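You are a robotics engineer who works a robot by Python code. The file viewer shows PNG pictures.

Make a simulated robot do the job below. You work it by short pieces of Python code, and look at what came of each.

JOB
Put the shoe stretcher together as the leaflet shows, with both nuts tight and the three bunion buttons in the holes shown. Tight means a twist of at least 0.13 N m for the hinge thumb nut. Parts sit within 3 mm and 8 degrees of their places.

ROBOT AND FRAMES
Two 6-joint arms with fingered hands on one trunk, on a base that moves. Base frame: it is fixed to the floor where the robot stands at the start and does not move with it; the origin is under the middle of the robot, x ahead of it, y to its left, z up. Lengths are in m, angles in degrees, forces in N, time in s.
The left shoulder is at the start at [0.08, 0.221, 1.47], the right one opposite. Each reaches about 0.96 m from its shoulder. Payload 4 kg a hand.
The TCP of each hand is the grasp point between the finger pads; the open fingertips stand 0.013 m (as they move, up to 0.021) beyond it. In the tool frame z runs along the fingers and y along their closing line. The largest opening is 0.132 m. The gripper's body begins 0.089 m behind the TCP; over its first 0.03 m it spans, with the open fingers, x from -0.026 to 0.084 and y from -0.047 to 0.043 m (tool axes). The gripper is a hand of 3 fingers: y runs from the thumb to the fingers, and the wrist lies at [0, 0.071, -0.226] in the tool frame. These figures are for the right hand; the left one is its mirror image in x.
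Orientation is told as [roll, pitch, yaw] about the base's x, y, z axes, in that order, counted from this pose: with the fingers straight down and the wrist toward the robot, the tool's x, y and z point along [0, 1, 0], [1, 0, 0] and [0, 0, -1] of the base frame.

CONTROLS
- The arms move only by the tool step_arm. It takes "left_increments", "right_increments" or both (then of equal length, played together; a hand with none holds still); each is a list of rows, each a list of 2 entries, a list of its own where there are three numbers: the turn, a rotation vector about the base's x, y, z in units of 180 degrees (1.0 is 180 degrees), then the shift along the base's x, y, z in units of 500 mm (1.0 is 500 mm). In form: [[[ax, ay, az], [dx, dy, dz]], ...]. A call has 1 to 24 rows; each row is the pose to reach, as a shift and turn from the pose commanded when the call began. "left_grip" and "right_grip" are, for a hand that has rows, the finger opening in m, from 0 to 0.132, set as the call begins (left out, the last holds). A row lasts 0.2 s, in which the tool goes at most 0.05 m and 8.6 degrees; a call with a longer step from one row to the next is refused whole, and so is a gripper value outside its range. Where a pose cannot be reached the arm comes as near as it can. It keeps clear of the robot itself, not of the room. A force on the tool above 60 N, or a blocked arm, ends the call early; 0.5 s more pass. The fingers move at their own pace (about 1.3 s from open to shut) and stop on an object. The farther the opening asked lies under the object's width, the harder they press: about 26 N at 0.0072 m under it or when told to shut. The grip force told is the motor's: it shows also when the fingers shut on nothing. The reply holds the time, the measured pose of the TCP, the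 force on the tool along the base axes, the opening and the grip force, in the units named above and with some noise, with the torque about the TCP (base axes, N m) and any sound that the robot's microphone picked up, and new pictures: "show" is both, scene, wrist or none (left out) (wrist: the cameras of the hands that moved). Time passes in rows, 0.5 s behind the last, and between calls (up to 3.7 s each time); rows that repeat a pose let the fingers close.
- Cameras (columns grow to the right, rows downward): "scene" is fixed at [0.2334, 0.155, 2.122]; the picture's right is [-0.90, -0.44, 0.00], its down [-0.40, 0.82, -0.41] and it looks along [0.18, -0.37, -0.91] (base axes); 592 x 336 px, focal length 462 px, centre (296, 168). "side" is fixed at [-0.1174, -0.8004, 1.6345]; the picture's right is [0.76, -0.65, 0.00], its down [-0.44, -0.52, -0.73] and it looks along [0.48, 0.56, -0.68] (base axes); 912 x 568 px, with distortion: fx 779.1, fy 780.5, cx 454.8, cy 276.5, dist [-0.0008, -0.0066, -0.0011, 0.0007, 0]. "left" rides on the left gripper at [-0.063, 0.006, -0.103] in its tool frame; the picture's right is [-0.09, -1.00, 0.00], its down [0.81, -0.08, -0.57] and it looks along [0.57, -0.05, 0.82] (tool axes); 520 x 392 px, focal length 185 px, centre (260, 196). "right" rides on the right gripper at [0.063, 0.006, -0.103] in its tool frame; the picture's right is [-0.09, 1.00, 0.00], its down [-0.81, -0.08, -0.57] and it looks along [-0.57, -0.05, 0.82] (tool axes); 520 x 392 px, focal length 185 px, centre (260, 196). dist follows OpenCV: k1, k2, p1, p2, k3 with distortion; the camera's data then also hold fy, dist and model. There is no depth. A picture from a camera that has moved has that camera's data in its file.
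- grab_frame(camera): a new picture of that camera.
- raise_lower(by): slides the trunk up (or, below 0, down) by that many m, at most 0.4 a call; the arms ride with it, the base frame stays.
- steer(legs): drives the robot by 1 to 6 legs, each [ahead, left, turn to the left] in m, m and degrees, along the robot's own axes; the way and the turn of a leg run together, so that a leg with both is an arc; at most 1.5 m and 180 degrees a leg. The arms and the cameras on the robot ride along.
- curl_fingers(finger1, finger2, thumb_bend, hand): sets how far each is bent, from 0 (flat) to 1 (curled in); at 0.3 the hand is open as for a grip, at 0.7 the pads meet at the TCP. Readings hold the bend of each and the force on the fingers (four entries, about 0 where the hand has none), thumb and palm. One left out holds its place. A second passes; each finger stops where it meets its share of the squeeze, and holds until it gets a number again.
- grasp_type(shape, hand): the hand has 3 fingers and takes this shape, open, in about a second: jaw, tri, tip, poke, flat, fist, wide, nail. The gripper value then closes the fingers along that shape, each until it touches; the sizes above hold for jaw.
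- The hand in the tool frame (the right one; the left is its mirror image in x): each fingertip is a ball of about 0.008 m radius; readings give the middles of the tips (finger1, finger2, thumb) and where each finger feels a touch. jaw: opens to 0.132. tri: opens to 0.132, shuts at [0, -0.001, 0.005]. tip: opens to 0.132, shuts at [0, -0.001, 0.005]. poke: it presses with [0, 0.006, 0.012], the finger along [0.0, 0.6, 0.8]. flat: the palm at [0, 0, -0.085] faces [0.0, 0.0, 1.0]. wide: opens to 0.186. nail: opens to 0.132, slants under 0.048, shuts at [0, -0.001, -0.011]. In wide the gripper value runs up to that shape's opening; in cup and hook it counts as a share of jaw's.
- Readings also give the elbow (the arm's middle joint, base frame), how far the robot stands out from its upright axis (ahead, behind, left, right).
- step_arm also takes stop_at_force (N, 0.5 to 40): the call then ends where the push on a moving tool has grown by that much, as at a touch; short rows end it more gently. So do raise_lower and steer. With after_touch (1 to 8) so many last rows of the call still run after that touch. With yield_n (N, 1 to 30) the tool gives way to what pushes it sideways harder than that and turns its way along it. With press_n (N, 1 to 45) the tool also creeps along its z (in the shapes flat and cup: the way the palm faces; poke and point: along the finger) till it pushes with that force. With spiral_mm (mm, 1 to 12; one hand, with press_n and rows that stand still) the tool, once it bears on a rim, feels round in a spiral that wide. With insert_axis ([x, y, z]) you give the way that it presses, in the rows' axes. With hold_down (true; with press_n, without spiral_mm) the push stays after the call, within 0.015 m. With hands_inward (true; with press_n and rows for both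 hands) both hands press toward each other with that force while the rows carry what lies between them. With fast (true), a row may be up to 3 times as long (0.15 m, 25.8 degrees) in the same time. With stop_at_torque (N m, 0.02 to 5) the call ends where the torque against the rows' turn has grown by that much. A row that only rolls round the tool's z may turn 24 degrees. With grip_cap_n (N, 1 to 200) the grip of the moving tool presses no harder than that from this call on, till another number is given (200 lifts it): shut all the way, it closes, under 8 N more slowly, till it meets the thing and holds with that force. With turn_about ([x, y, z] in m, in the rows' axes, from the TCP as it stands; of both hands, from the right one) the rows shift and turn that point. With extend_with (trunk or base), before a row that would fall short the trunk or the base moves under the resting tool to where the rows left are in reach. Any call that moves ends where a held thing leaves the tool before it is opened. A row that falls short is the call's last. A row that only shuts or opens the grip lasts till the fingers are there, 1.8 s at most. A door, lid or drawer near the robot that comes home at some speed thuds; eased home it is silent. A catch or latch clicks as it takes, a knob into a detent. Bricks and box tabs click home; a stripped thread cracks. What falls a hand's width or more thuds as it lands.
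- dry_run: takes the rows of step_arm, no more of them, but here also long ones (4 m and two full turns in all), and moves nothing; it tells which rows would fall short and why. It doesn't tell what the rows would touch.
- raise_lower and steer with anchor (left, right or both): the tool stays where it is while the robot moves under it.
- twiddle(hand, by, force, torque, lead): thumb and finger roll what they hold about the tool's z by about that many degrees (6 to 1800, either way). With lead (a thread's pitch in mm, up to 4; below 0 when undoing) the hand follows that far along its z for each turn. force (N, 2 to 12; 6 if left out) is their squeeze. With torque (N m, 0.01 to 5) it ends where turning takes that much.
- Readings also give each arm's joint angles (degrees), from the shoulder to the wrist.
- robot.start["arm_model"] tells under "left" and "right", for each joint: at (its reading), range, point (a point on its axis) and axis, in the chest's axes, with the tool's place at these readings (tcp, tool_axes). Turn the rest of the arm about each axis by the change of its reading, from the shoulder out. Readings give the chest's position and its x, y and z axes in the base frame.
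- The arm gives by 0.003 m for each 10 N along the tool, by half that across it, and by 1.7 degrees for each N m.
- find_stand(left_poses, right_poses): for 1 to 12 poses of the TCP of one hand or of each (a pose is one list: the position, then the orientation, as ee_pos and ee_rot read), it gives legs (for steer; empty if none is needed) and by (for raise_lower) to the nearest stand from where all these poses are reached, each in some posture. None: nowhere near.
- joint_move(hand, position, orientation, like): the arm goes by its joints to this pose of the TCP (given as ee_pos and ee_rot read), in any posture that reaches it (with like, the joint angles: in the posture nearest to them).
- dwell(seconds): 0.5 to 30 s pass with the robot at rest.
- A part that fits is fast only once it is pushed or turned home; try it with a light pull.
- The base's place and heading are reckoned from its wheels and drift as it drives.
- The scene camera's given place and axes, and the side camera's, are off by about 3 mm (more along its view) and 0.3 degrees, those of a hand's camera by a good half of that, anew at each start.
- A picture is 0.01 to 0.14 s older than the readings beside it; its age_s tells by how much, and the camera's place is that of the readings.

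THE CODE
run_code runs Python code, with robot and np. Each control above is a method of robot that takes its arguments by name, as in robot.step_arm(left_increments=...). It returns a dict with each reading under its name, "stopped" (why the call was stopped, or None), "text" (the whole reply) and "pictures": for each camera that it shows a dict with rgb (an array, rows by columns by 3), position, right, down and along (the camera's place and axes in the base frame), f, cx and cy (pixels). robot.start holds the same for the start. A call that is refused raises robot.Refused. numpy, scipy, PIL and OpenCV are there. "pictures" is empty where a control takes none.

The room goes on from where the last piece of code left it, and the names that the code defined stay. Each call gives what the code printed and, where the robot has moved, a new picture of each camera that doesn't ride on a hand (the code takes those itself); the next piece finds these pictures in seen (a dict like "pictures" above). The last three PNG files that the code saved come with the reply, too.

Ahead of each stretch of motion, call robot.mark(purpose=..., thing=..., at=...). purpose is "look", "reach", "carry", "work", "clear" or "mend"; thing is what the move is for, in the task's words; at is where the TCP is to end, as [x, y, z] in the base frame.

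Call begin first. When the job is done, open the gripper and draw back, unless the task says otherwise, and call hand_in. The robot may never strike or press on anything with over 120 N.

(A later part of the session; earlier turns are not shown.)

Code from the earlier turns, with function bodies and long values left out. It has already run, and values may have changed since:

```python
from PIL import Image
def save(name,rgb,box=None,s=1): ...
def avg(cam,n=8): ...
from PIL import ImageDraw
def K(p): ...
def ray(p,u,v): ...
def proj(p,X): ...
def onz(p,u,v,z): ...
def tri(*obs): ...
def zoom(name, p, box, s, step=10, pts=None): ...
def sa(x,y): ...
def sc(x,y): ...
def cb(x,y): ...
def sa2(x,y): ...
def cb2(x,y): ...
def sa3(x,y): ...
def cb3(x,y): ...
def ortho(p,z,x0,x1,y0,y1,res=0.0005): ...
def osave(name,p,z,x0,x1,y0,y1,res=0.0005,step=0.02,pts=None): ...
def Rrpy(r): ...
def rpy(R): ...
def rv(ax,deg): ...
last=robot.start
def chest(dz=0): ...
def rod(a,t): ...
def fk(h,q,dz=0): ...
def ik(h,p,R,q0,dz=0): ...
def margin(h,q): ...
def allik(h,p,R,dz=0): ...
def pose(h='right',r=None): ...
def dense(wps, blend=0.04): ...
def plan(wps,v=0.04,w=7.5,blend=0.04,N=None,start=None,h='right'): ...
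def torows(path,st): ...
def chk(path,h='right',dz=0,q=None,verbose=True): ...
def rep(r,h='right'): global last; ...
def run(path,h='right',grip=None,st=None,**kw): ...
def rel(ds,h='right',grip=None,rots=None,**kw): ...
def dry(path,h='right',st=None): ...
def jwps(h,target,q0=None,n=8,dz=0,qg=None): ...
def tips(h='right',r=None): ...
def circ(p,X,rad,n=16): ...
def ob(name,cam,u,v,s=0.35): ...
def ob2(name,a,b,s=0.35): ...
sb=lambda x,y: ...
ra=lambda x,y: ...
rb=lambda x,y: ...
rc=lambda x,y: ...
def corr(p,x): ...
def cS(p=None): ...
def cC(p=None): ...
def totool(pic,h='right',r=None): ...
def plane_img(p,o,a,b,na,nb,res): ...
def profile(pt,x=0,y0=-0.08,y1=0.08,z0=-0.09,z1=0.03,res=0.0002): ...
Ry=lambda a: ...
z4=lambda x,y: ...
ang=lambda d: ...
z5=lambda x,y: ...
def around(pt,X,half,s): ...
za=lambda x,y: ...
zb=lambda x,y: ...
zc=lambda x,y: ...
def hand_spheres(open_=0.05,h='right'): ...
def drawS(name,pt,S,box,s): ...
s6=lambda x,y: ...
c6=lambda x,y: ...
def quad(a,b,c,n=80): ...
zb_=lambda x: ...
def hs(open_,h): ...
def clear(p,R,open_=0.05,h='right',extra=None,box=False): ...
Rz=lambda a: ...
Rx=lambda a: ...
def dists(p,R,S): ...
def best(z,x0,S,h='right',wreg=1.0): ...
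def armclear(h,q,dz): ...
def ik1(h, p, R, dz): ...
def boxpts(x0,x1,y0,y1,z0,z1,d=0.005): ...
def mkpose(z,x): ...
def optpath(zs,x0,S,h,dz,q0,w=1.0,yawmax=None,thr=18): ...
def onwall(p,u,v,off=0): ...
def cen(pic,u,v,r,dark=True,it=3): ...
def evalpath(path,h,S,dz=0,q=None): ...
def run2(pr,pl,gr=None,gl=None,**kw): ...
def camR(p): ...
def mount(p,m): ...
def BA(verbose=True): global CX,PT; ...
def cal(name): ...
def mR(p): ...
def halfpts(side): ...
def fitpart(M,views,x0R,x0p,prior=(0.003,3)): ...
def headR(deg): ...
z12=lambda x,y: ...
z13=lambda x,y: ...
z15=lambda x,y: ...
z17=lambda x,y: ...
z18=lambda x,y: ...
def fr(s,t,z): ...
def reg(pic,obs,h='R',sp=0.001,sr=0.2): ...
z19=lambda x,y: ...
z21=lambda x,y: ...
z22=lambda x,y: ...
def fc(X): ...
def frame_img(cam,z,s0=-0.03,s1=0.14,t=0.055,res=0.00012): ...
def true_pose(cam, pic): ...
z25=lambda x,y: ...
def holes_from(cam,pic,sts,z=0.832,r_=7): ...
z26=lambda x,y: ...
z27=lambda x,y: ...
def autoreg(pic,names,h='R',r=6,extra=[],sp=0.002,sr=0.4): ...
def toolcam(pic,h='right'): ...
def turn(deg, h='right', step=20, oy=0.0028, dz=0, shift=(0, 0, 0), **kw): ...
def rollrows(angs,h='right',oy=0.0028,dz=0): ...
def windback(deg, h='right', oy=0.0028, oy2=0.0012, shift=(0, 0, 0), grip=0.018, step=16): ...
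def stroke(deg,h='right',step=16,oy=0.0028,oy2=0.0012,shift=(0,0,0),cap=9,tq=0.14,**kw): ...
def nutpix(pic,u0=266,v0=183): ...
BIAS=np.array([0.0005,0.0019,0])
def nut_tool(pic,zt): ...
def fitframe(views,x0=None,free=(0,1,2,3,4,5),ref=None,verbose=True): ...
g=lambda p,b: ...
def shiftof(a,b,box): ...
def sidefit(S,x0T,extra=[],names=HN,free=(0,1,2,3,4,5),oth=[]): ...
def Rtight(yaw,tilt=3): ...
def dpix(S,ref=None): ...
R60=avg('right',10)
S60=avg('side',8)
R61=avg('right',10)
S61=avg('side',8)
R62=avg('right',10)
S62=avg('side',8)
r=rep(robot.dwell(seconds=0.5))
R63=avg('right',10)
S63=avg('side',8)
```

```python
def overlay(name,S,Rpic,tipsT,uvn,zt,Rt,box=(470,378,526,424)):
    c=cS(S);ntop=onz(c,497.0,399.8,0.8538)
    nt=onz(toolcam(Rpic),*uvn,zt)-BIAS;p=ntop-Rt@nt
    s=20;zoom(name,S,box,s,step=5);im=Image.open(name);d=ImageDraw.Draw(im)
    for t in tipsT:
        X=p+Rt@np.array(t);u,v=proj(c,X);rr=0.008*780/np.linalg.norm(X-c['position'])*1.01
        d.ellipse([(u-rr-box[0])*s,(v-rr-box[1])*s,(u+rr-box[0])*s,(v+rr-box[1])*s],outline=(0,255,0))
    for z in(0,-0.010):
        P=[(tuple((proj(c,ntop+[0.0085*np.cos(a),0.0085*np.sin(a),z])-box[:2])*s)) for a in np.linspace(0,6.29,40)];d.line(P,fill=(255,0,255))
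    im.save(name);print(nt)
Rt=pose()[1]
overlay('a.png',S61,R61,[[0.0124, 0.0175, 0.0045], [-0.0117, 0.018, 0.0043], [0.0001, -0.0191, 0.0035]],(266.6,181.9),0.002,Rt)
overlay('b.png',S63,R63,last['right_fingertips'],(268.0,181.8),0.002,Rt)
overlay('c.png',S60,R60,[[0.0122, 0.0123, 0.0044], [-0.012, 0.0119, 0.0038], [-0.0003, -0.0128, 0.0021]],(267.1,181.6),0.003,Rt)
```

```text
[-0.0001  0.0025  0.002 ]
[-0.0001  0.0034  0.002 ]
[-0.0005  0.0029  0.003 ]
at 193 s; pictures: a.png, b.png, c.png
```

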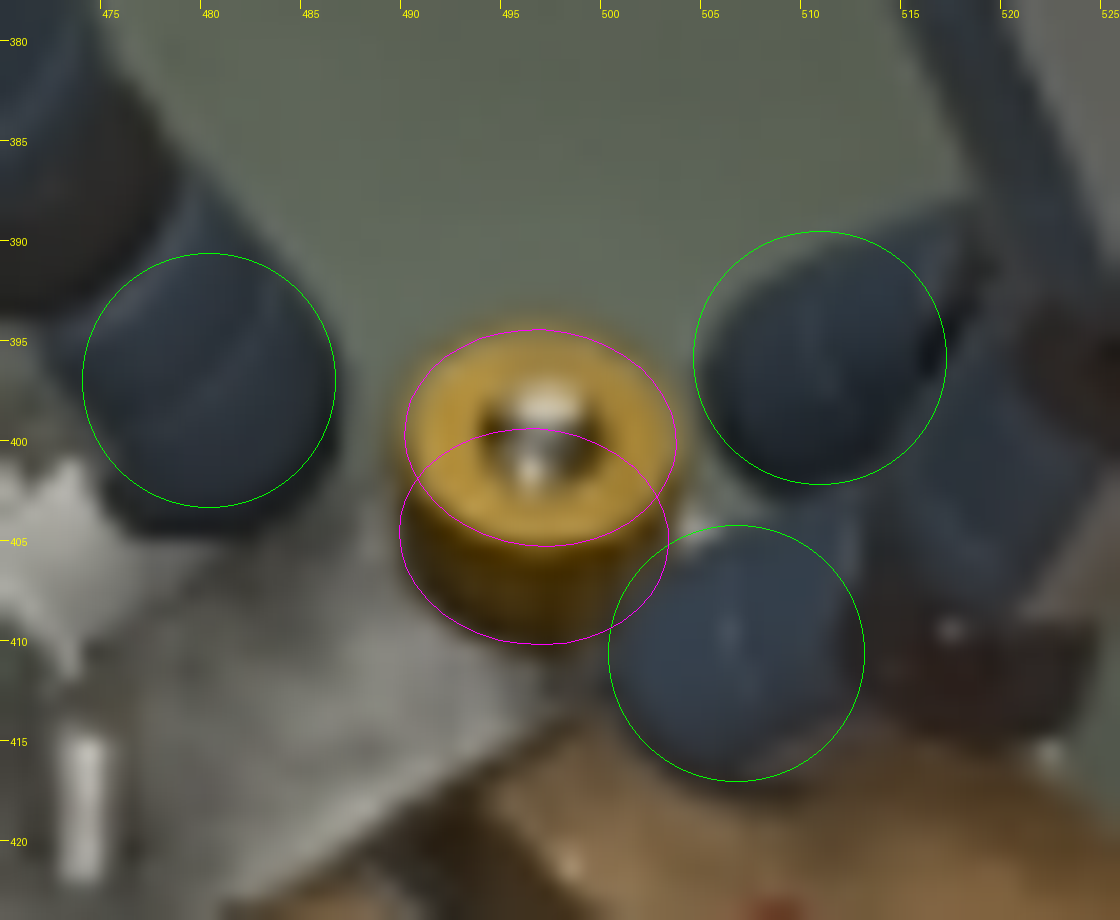

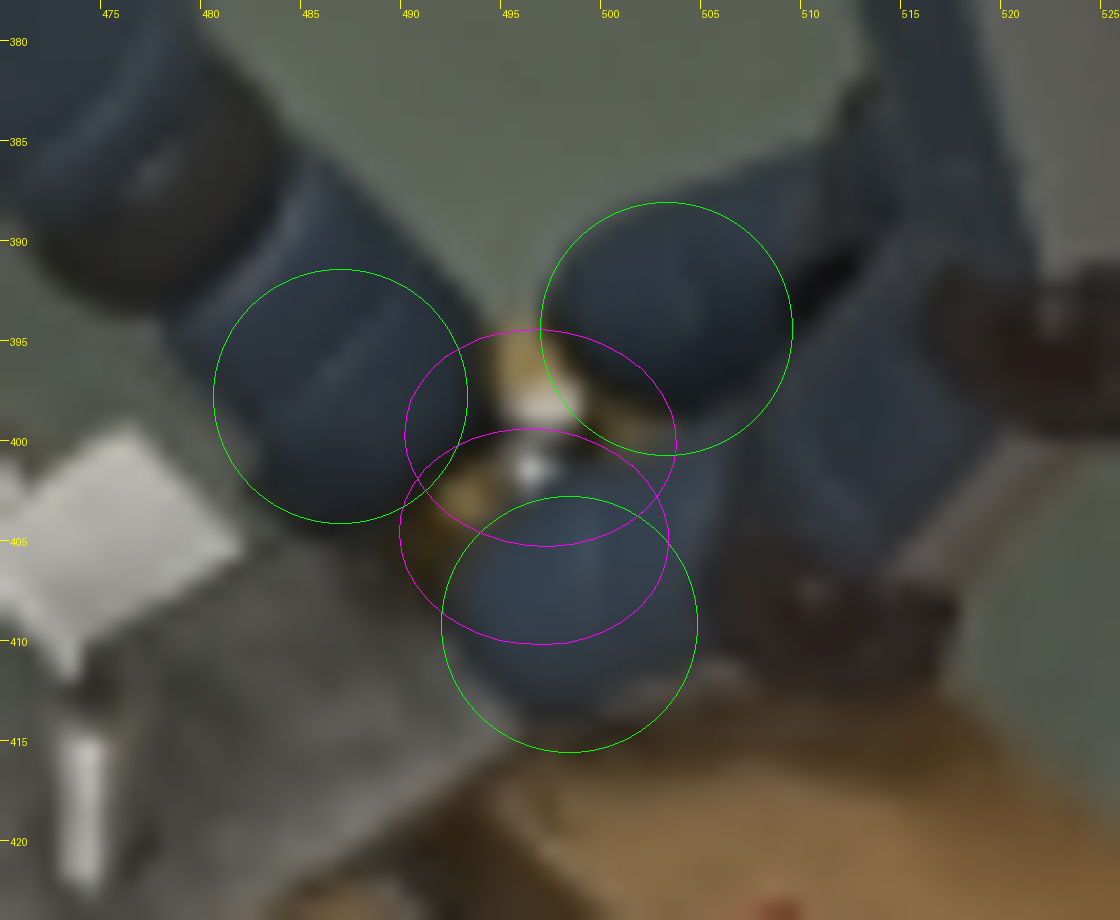

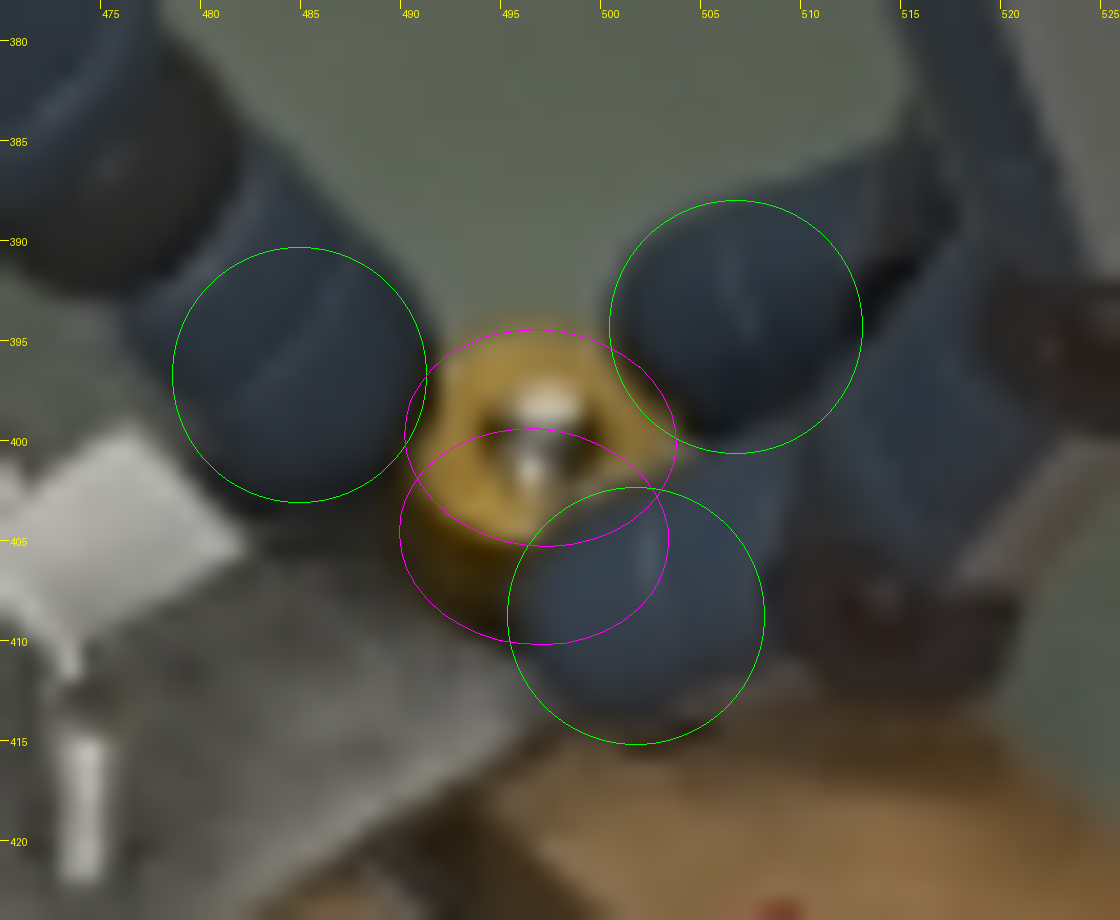

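```python
def tturn(deg,step=3,oy=0.0033,tq=0.2,h='right',shift=(0,0,0),**kw):
    p,R=pose(h);n=int(np.ceil(deg/step));u=(np.arange(n)+1)/n
    return rel([np.array(shift)*k for k in u],h,rots=[[0,0,-deg*k] for k in u],turn_about=(R@np.array([0,oy,0.004])).tolist(),stop_at_torque=tq,**kw)
r=tturn(12);print(r['right_bend'])
R64=avg('right',10);S64=avg('side',8);zoom('a.png',R64,(205,135,325,235),9,step=5);zoom('b.png',S64,(456,370,536,430),14)
```

```text
t 194.1 stopped None
  ee_pos [0.3199, -0.369, 0.8561];  ee_rot [0.0, -2.8, -68.8];  force [2.8, 1.4, 0.8];  moment [-0.03, -0.04, 0.07];  gripper_width 0.0069;  grasp_force 7.5;  finger forces [6.4, 3.9, 0.0, 0.0, 5.2, 0.0];  fingertips [[0.0121, 0.0068, 0.0036], [-0.0119, 0.0103, 0.0045], [-0.0003, -0.0095, 0.0019]];  joint angles [38.0, -4.5, 0.0, 79.9, 18.9, -107.7, 31.2]; chest [0.003, -0.0007, 1.5853]
  | right_touch: [[0.0087, 0.0065, 0.0118], [-0.0076, 0.0081, 0.0116], [-0.0006, -0.0052, 0.0036]]
  | right joints allow a turn about the tool's z of: [130.0, -210.0]
[0.71, 0.69, 0.68]
at 194 s; pictures: scene, side, a.png, b.png
```

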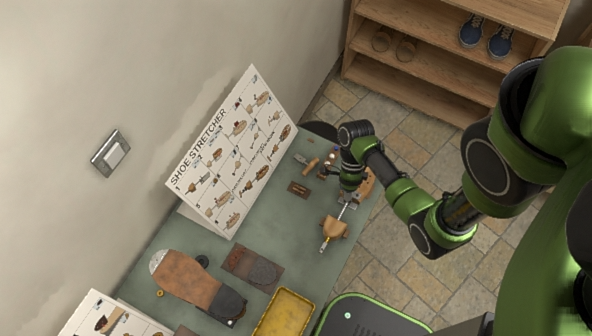

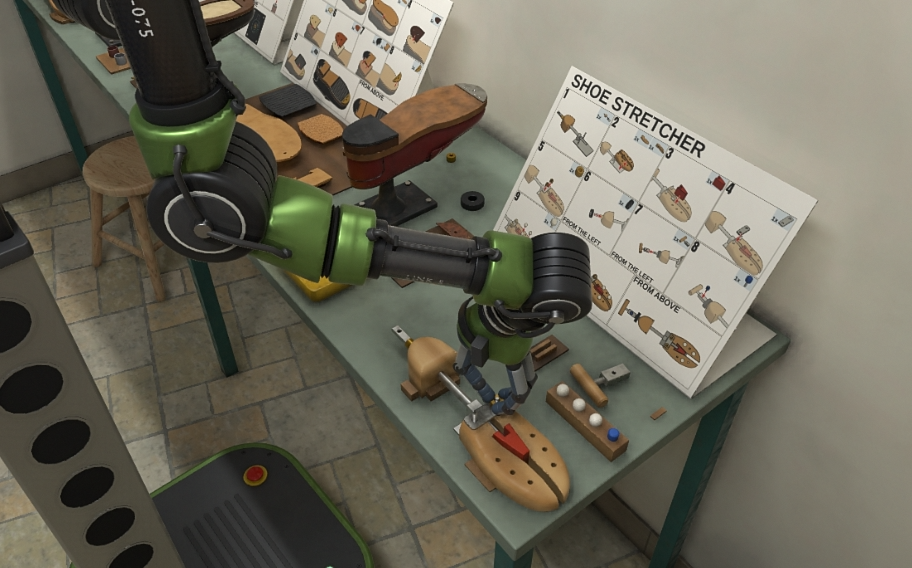

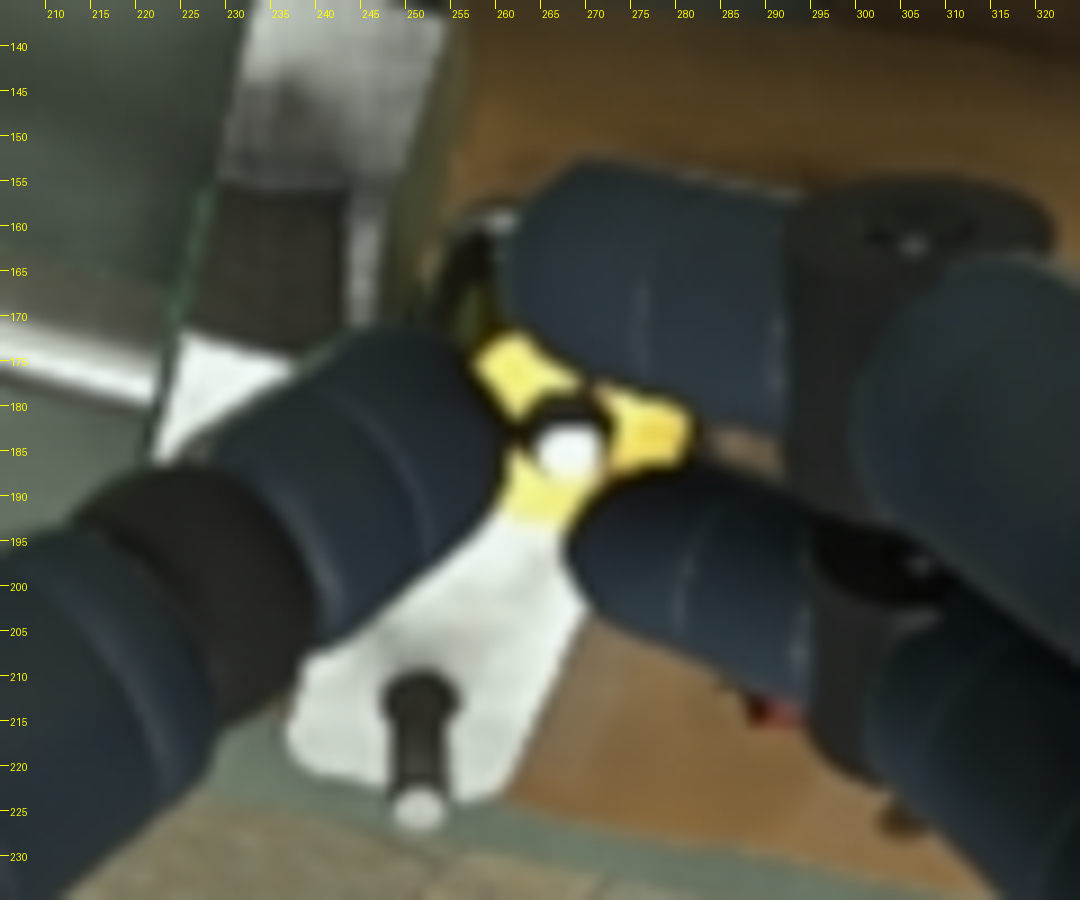

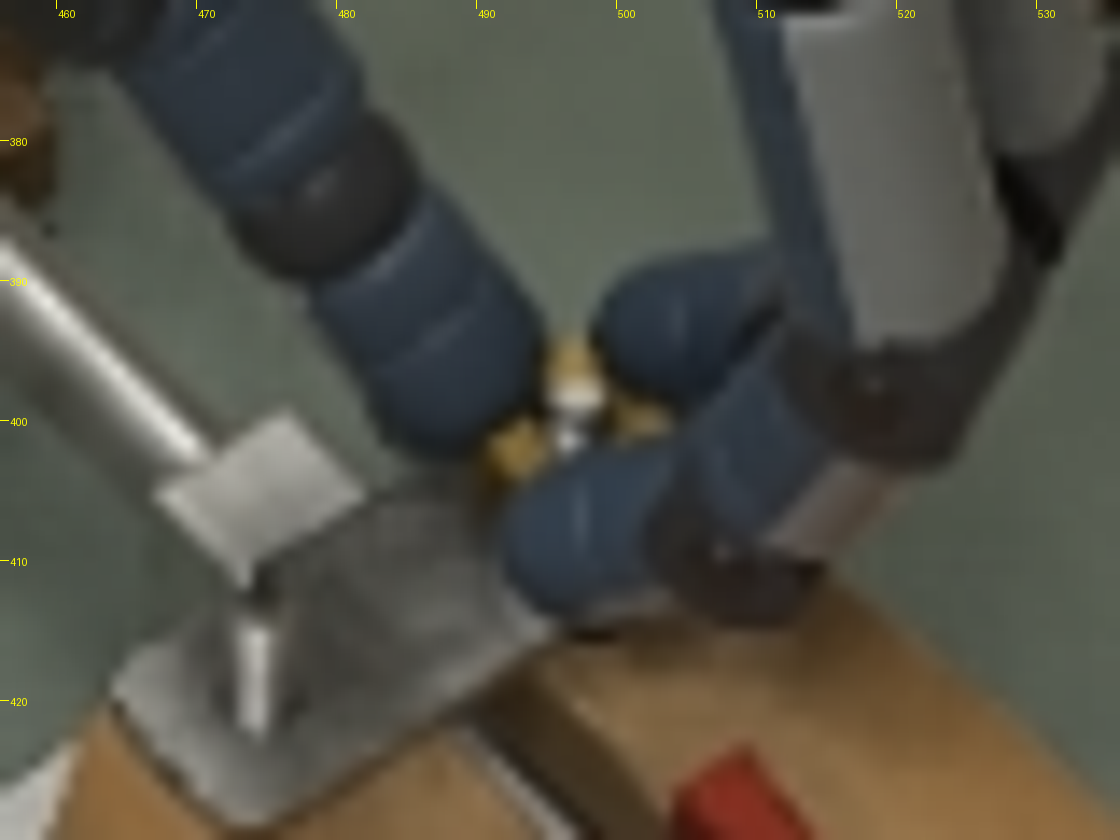

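```python
p,R=pose();o=np.array([-0.0007,0.003,0.002]);o2=np.array([-0.006,-0.0005,0.0007])
R2=rv([0,0,1],10)@R;dp=R@o-R2@o2;dp[2]=-0.001;print(dp)
r=rel([[0,0,0],[0,0,0],dp*0.4,dp*0.8,dp],rots=[[0,0,0],[0,0,0],[0,0,4],[0,0,8],[0,0,10]],grip=0.026,grip_cap_n=16,stop_at_force=8)
R65=avg('right',10);S65=avg('side',8);zoom('a.png',R65,(205,135,325,235),9,step=5)
un=nutpix(R65,262,189)-[0,0.5];print(un)
overlay('b.png',S65,R65,last['right_fingertips'],un,0.0005,pose()[1])
```

```text
[ 0.0058 -0.0004 -0.001 ]
t 196.3 stopped None
  ee_pos [0.3252, -0.3695, 0.8552];  ee_rot [-0.3, -2.7, -59.1];  force [-0.9, -0.1, -0.4];  moment [0.0, -0.02, 0.0];  gripper_width 0.0262;  grasp_force 0.1;  finger forces [0.0, 0.1, 0.0, 0.0, 0.0, 0.0];  fingertips [[0.0125, 0.0214, 0.0051], [-0.0116, 0.0208, 0.005], [0.0, -0.0218, 0.0039]];  joint angles [36.1, -2.9, 0.0, 78.0, 14.4, -109.6, 23.6]; chest [0.0024, -0.0003, 1.5844]
  | right joints allow a turn about the tool's z of: [140.0, -200.0]
[262.5729 189.5966]
[-0.0049 -0.0005  0.0005]
at 196 s; pictures: scene, side, a.png, b.png
```

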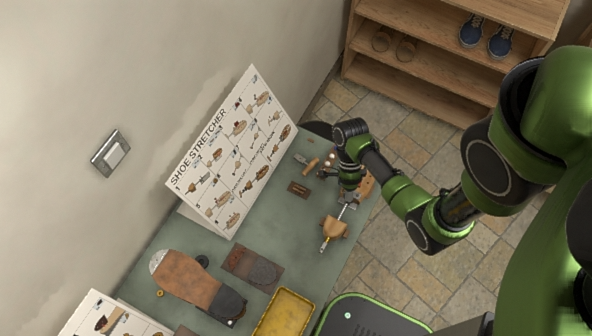

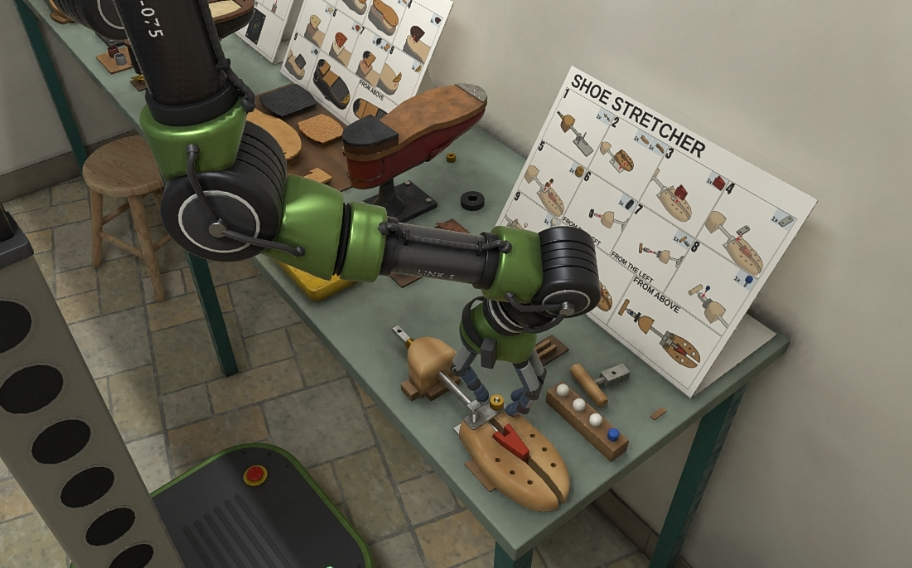

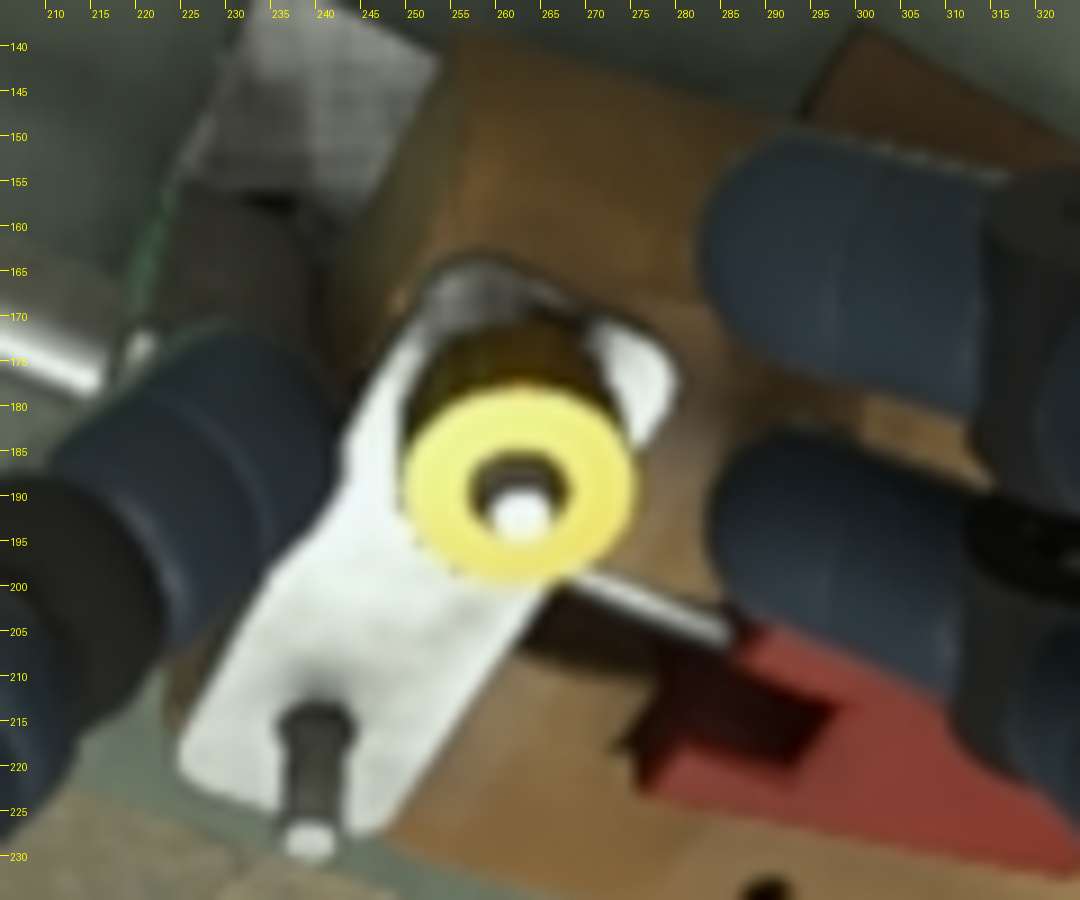

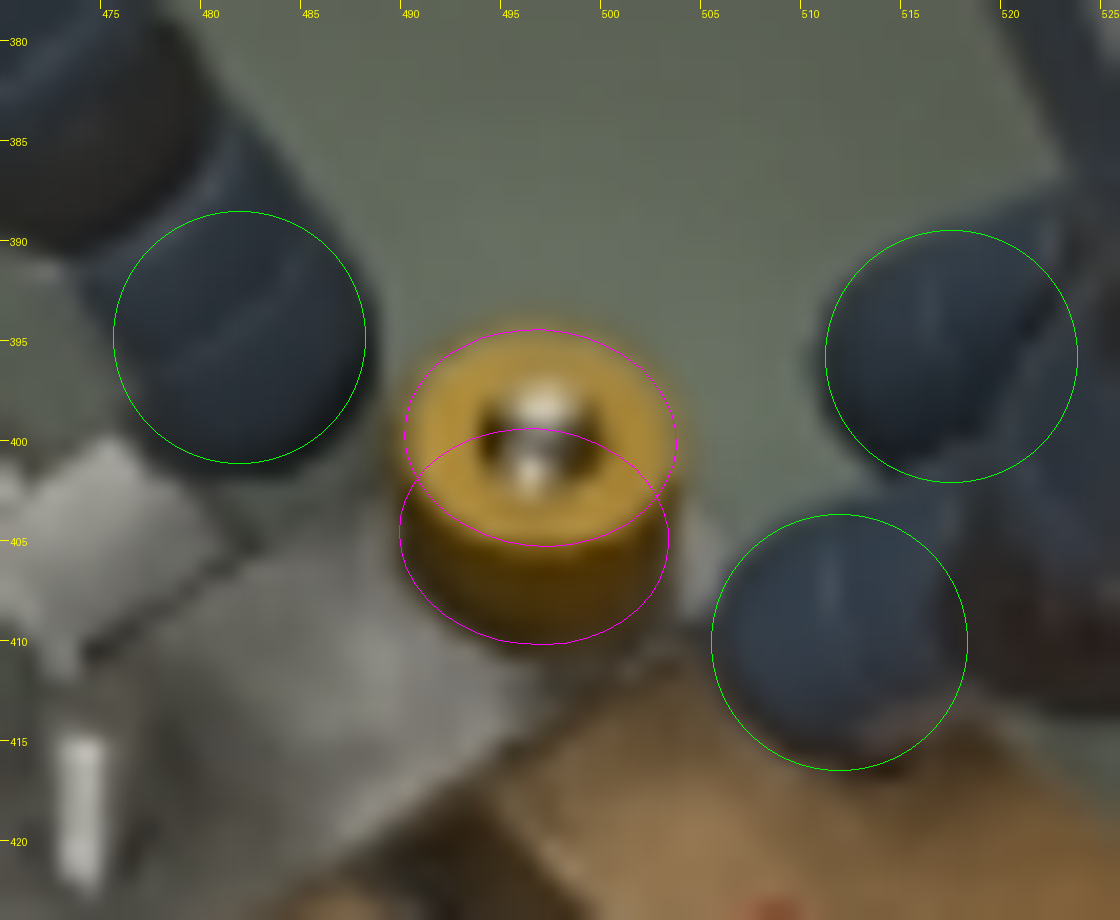

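```python
r=rep(robot.curl_fingers(hand='right',finger2=0.70,thumb_bend=0.70));print(r['right_bend'])
R66=avg('right',10);S66=avg('side',8);zoom('a.png',R66,(205,135,325,235),9,step=5);zoom('b.png',S66,(470,378,526,424),20,step=5)
```

```text
t 197.7 stopped None
  ee_pos [0.3241, -0.3682, 0.857];  ee_rot [-0.3, -2.5, -59.0];  force [-2.5, 3.3, 7.8];  moment [0.01, 0.08, 0.0];  gripper_width 0.0182;  grasp_force 7.4;  finger forces [0.0, 2.9, 0.0, 0.0, 12.9, 0.0];  fingertips [[0.0125, 0.0214, 0.0051], [-0.0118, 0.01, 0.0061], [0.001, -0.0106, 0.0044]];  joint angles [35.9, -2.9, 0.0, 78.4, 14.5, -110.1, 23.9]; chest [0.0008, 0.0012, 1.5855]
  | left_mean force: [0.09, -0.15, -0.07]
  | right_mean force: [-0.53, 2.16, 4.62]
  | right_touch: [-, [-0.0083, 0.009, 0.0087], [-0.0028, -0.0095, 0.0101]]
[0.62, 0.68, 0.7]
at 198 s; pictures: scene, side, a.png, b.png
```

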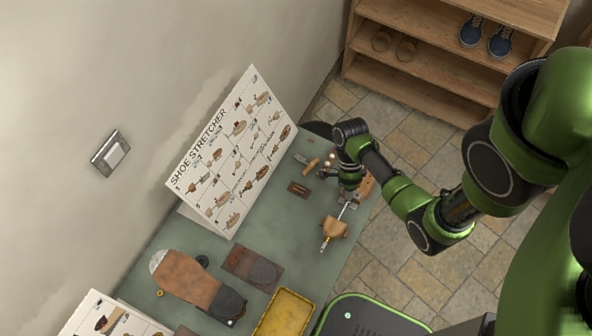

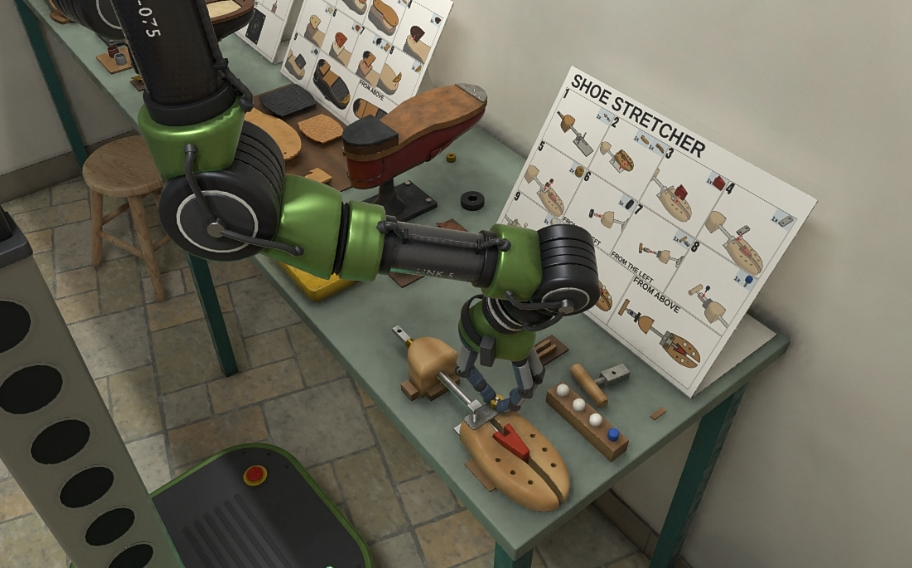

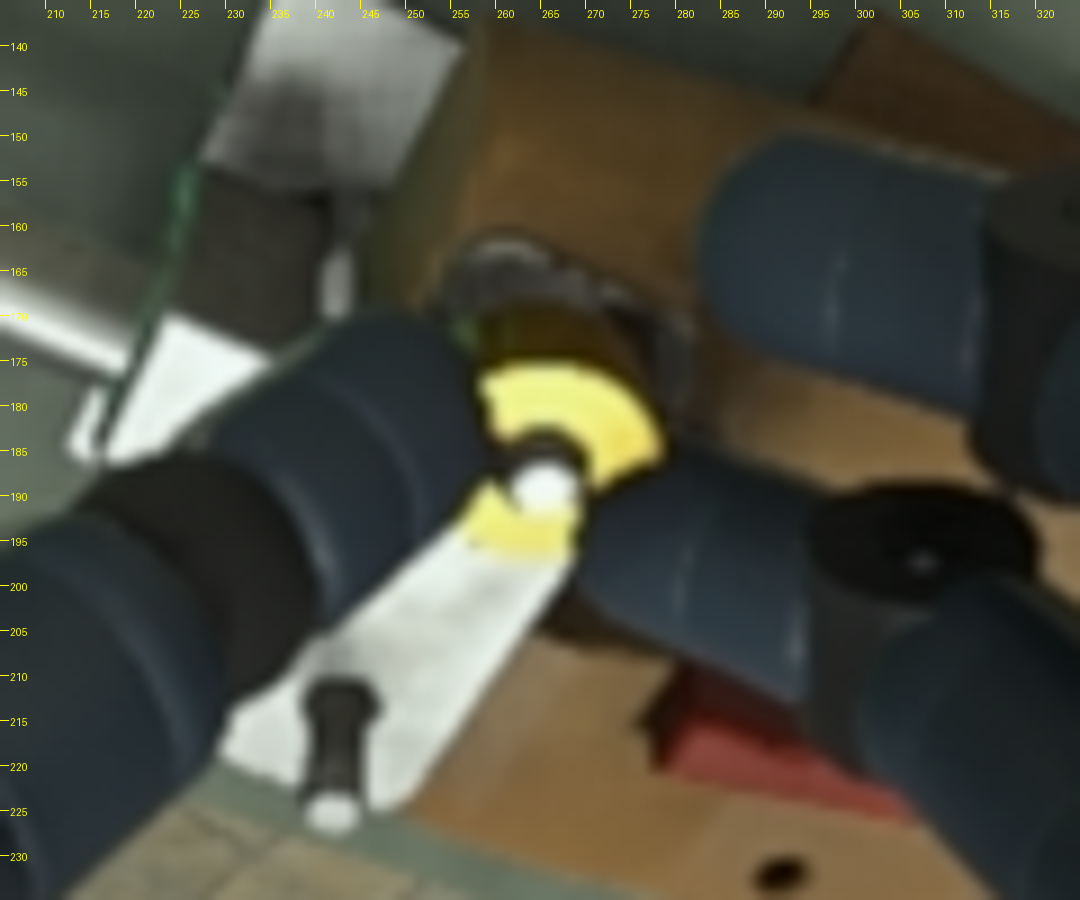

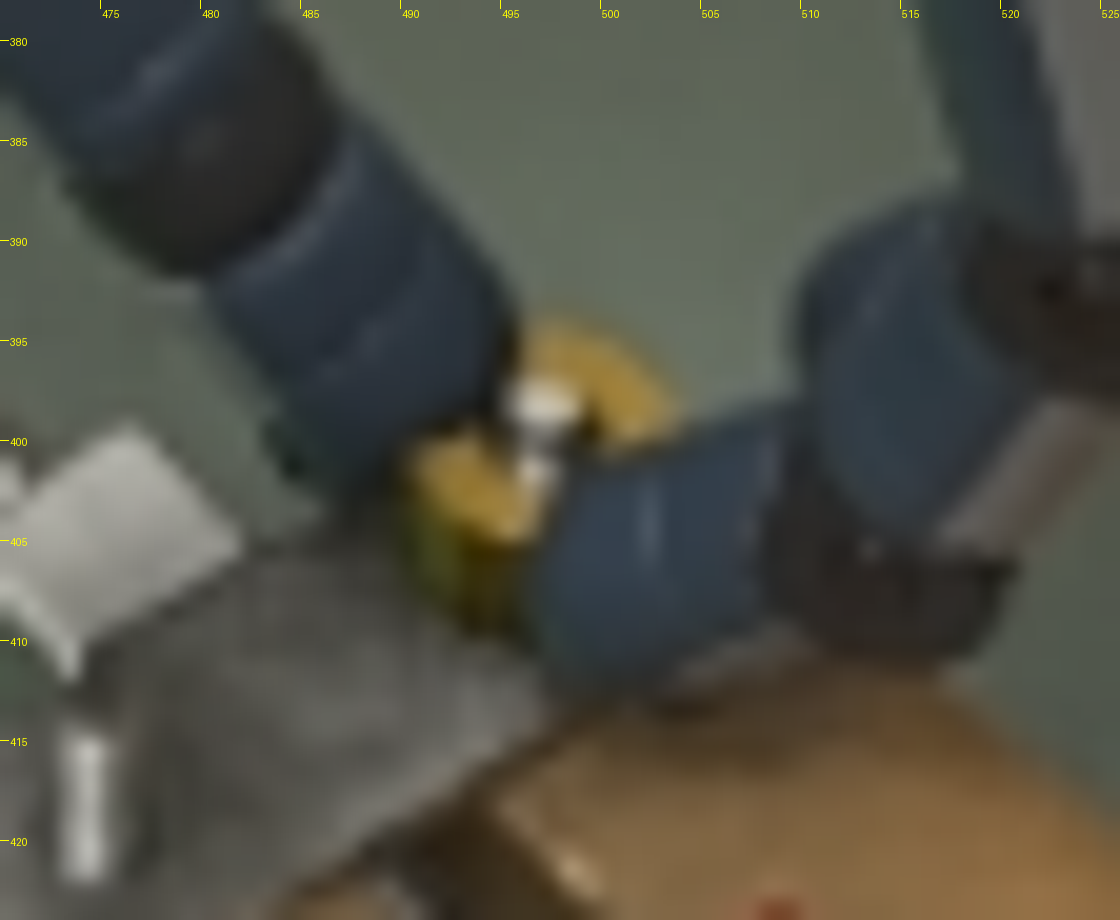

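```python
r=rel([[0,0,0.0015],[0,0,0.003],[0,0,0.003]]);print(r['right_bend'])
R67=avg('right',10);S67=avg('side',8);zoom('a.png',R67,(205,135,325,235),9,step=5);zoom('b.png',S67,(470,378,526,424),20,step=5)
```

```text
t 198.6 stopped None
  ee_pos [0.3239, -0.3679, 0.8571];  ee_rot [-0.3, -2.5, -58.9];  force [-3.0, 3.2, 0.7];  moment [0.06, 0.02, 0.01];  gripper_width 0.0173;  grasp_force 10.1;  finger forces [0.0, 7.2, 0.0, 0.0, 12.6, 0.0];  fingertips [[0.0125, 0.0214, 0.0051], [-0.0118, 0.01, 0.0061], [-0.0007, -0.0086, 0.0047]];  joint angles [35.9, -3.1, 0.0, 78.7, 14.5, -110.3, 23.8]; chest [0.0033, -0.0007, 1.5844]
  | right_touch: [-, [-0.0081, 0.0091, 0.0122], [-0.0013, -0.0072, 0.0064]]
  | right joints allow a turn about the tool's z of: [140.0, -200.0]
[0.62, 0.68, 0.7]
at 199 s; pictures: scene, side, a.png, b.png
```

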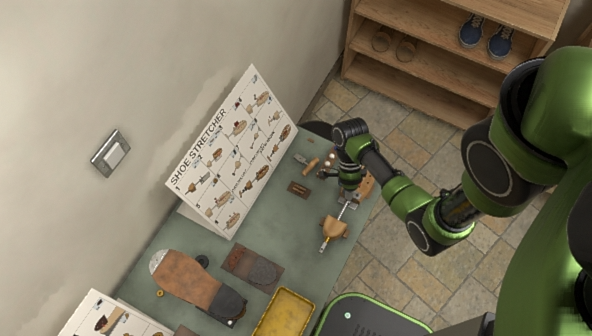

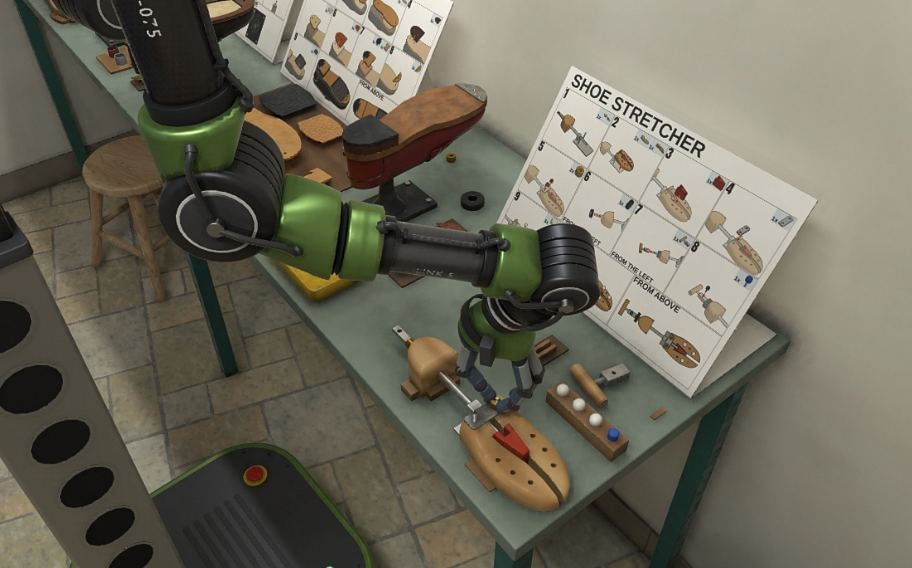

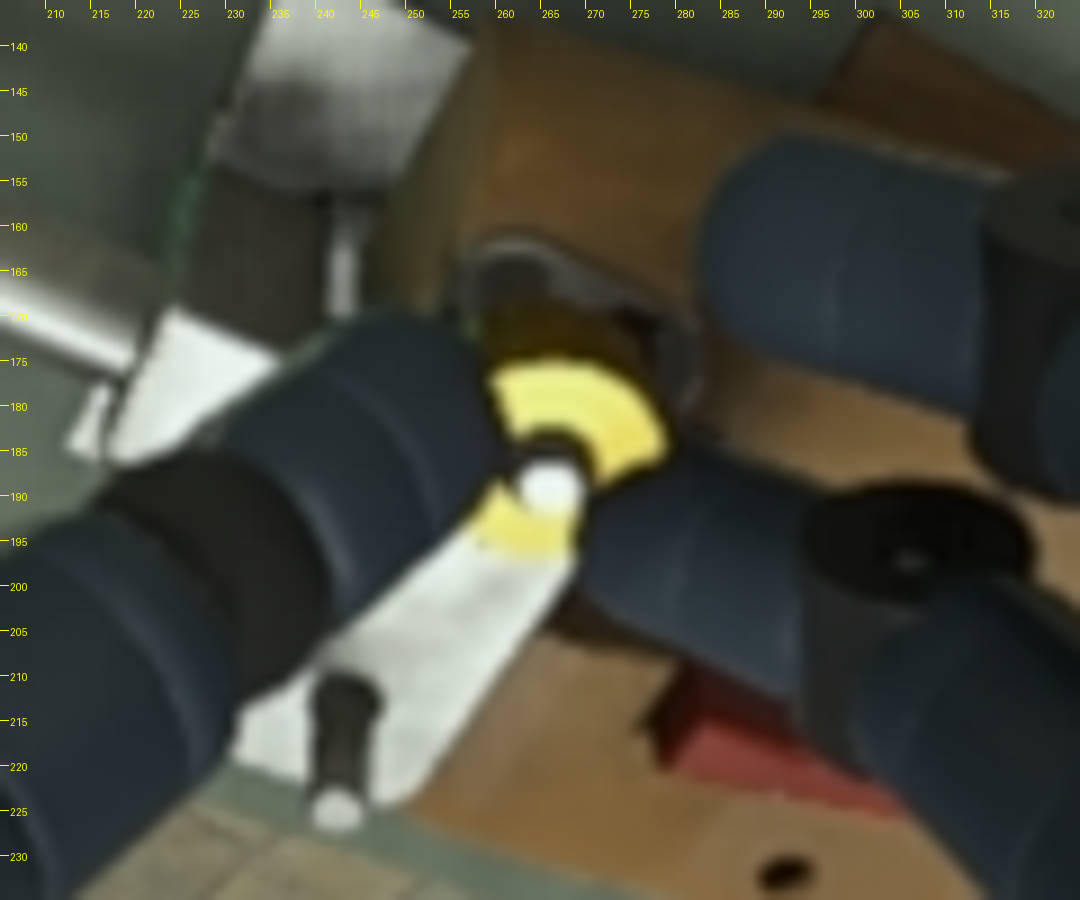

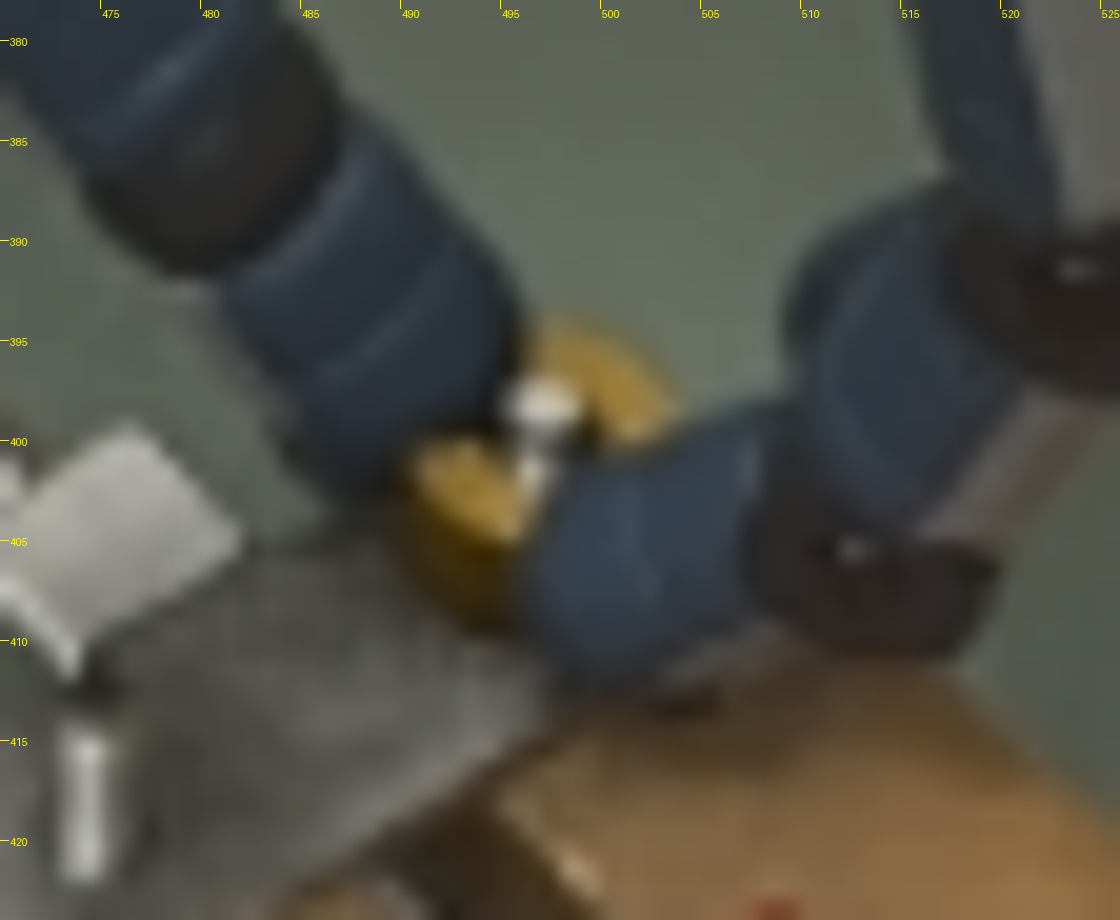

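```python
p,R=pose();s=R@[0.0015,-0.0005,0];s[2]=0.0002
r=rel([s],grip_cap_n=22)
r=rep(robot.curl_fingers(hand='right',finger2=0.72,thumb_bend=0.72));print(r['right_bend'])
R68=avg('right',10);S68=avg('side',8);zoom('a.png',R68,(205,135,325,235),9,step=5);zoom('b.png',S68,(470,378,526,424),20,step=5)
```

```text
t 199.4 stopped None
  ee_pos [0.3245, -0.3689, 0.8574];  ee_rot [-0.3, -2.6, -58.9];  force [-3.3, -0.4, -0.4];  moment [-0.02, 0.01, 0.02];  gripper_width 0.0195;  grasp_force 6.5;  finger forces [0.0, 6.3, 0.0, 0.0, 6.7, 0.1];  fingertips [[0.0125, 0.0214, 0.0051], [-0.0128, 0.0089, 0.0055], [-0.0002, -0.0111, 0.0037]];  joint angles [35.8, -3.1, 0.0, 78.7, 14.5, -110.2, 24.0]; chest [0.0017, -0.0009, 1.5845]
  | right_touch: [-, [-0.008, 0.008, 0.011], [-0.001, -0.0074, 0.006]]
  | right joints allow a turn about the tool's z of: [140.0, -200.0]
t 200.3 stopped None
  ee_pos [0.3251, -0.3658, 0.8579];  ee_rot [-0.2, -2.5, -58.9];  force [-4.6, 4.5, 2.8];  moment [-0.02, 0.03, -0.03];  gripper_width 0.0136;  grasp_force 14.8;  finger forces [0.0, 11.1, 0.0, 0.0, 18.9, 0.0];  fingertips [[0.0125, 0.0214, 0.0051], [-0.0119, 0.0132, 0.0064], [0.0007, -0.0043, 0.002]];  joint angles [35.6, -3.2, 0.0, 78.9, 14.6, -110.3, 24.2]; chest [0.0013, 0.0023, 1.5834]
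  | left_mean force: [0.14, 0.04, -0.17]
  | right_mean force: [-3.86, 2.4, 1.47]
  | right_touch: [-, [-0.0085, 0.0127, 0.0128], [-0.0032, -0.0042, 0.009]]
[0.62, 0.67, 0.73]
at 200 s; pictures: scene, side, a.png, b.png
```

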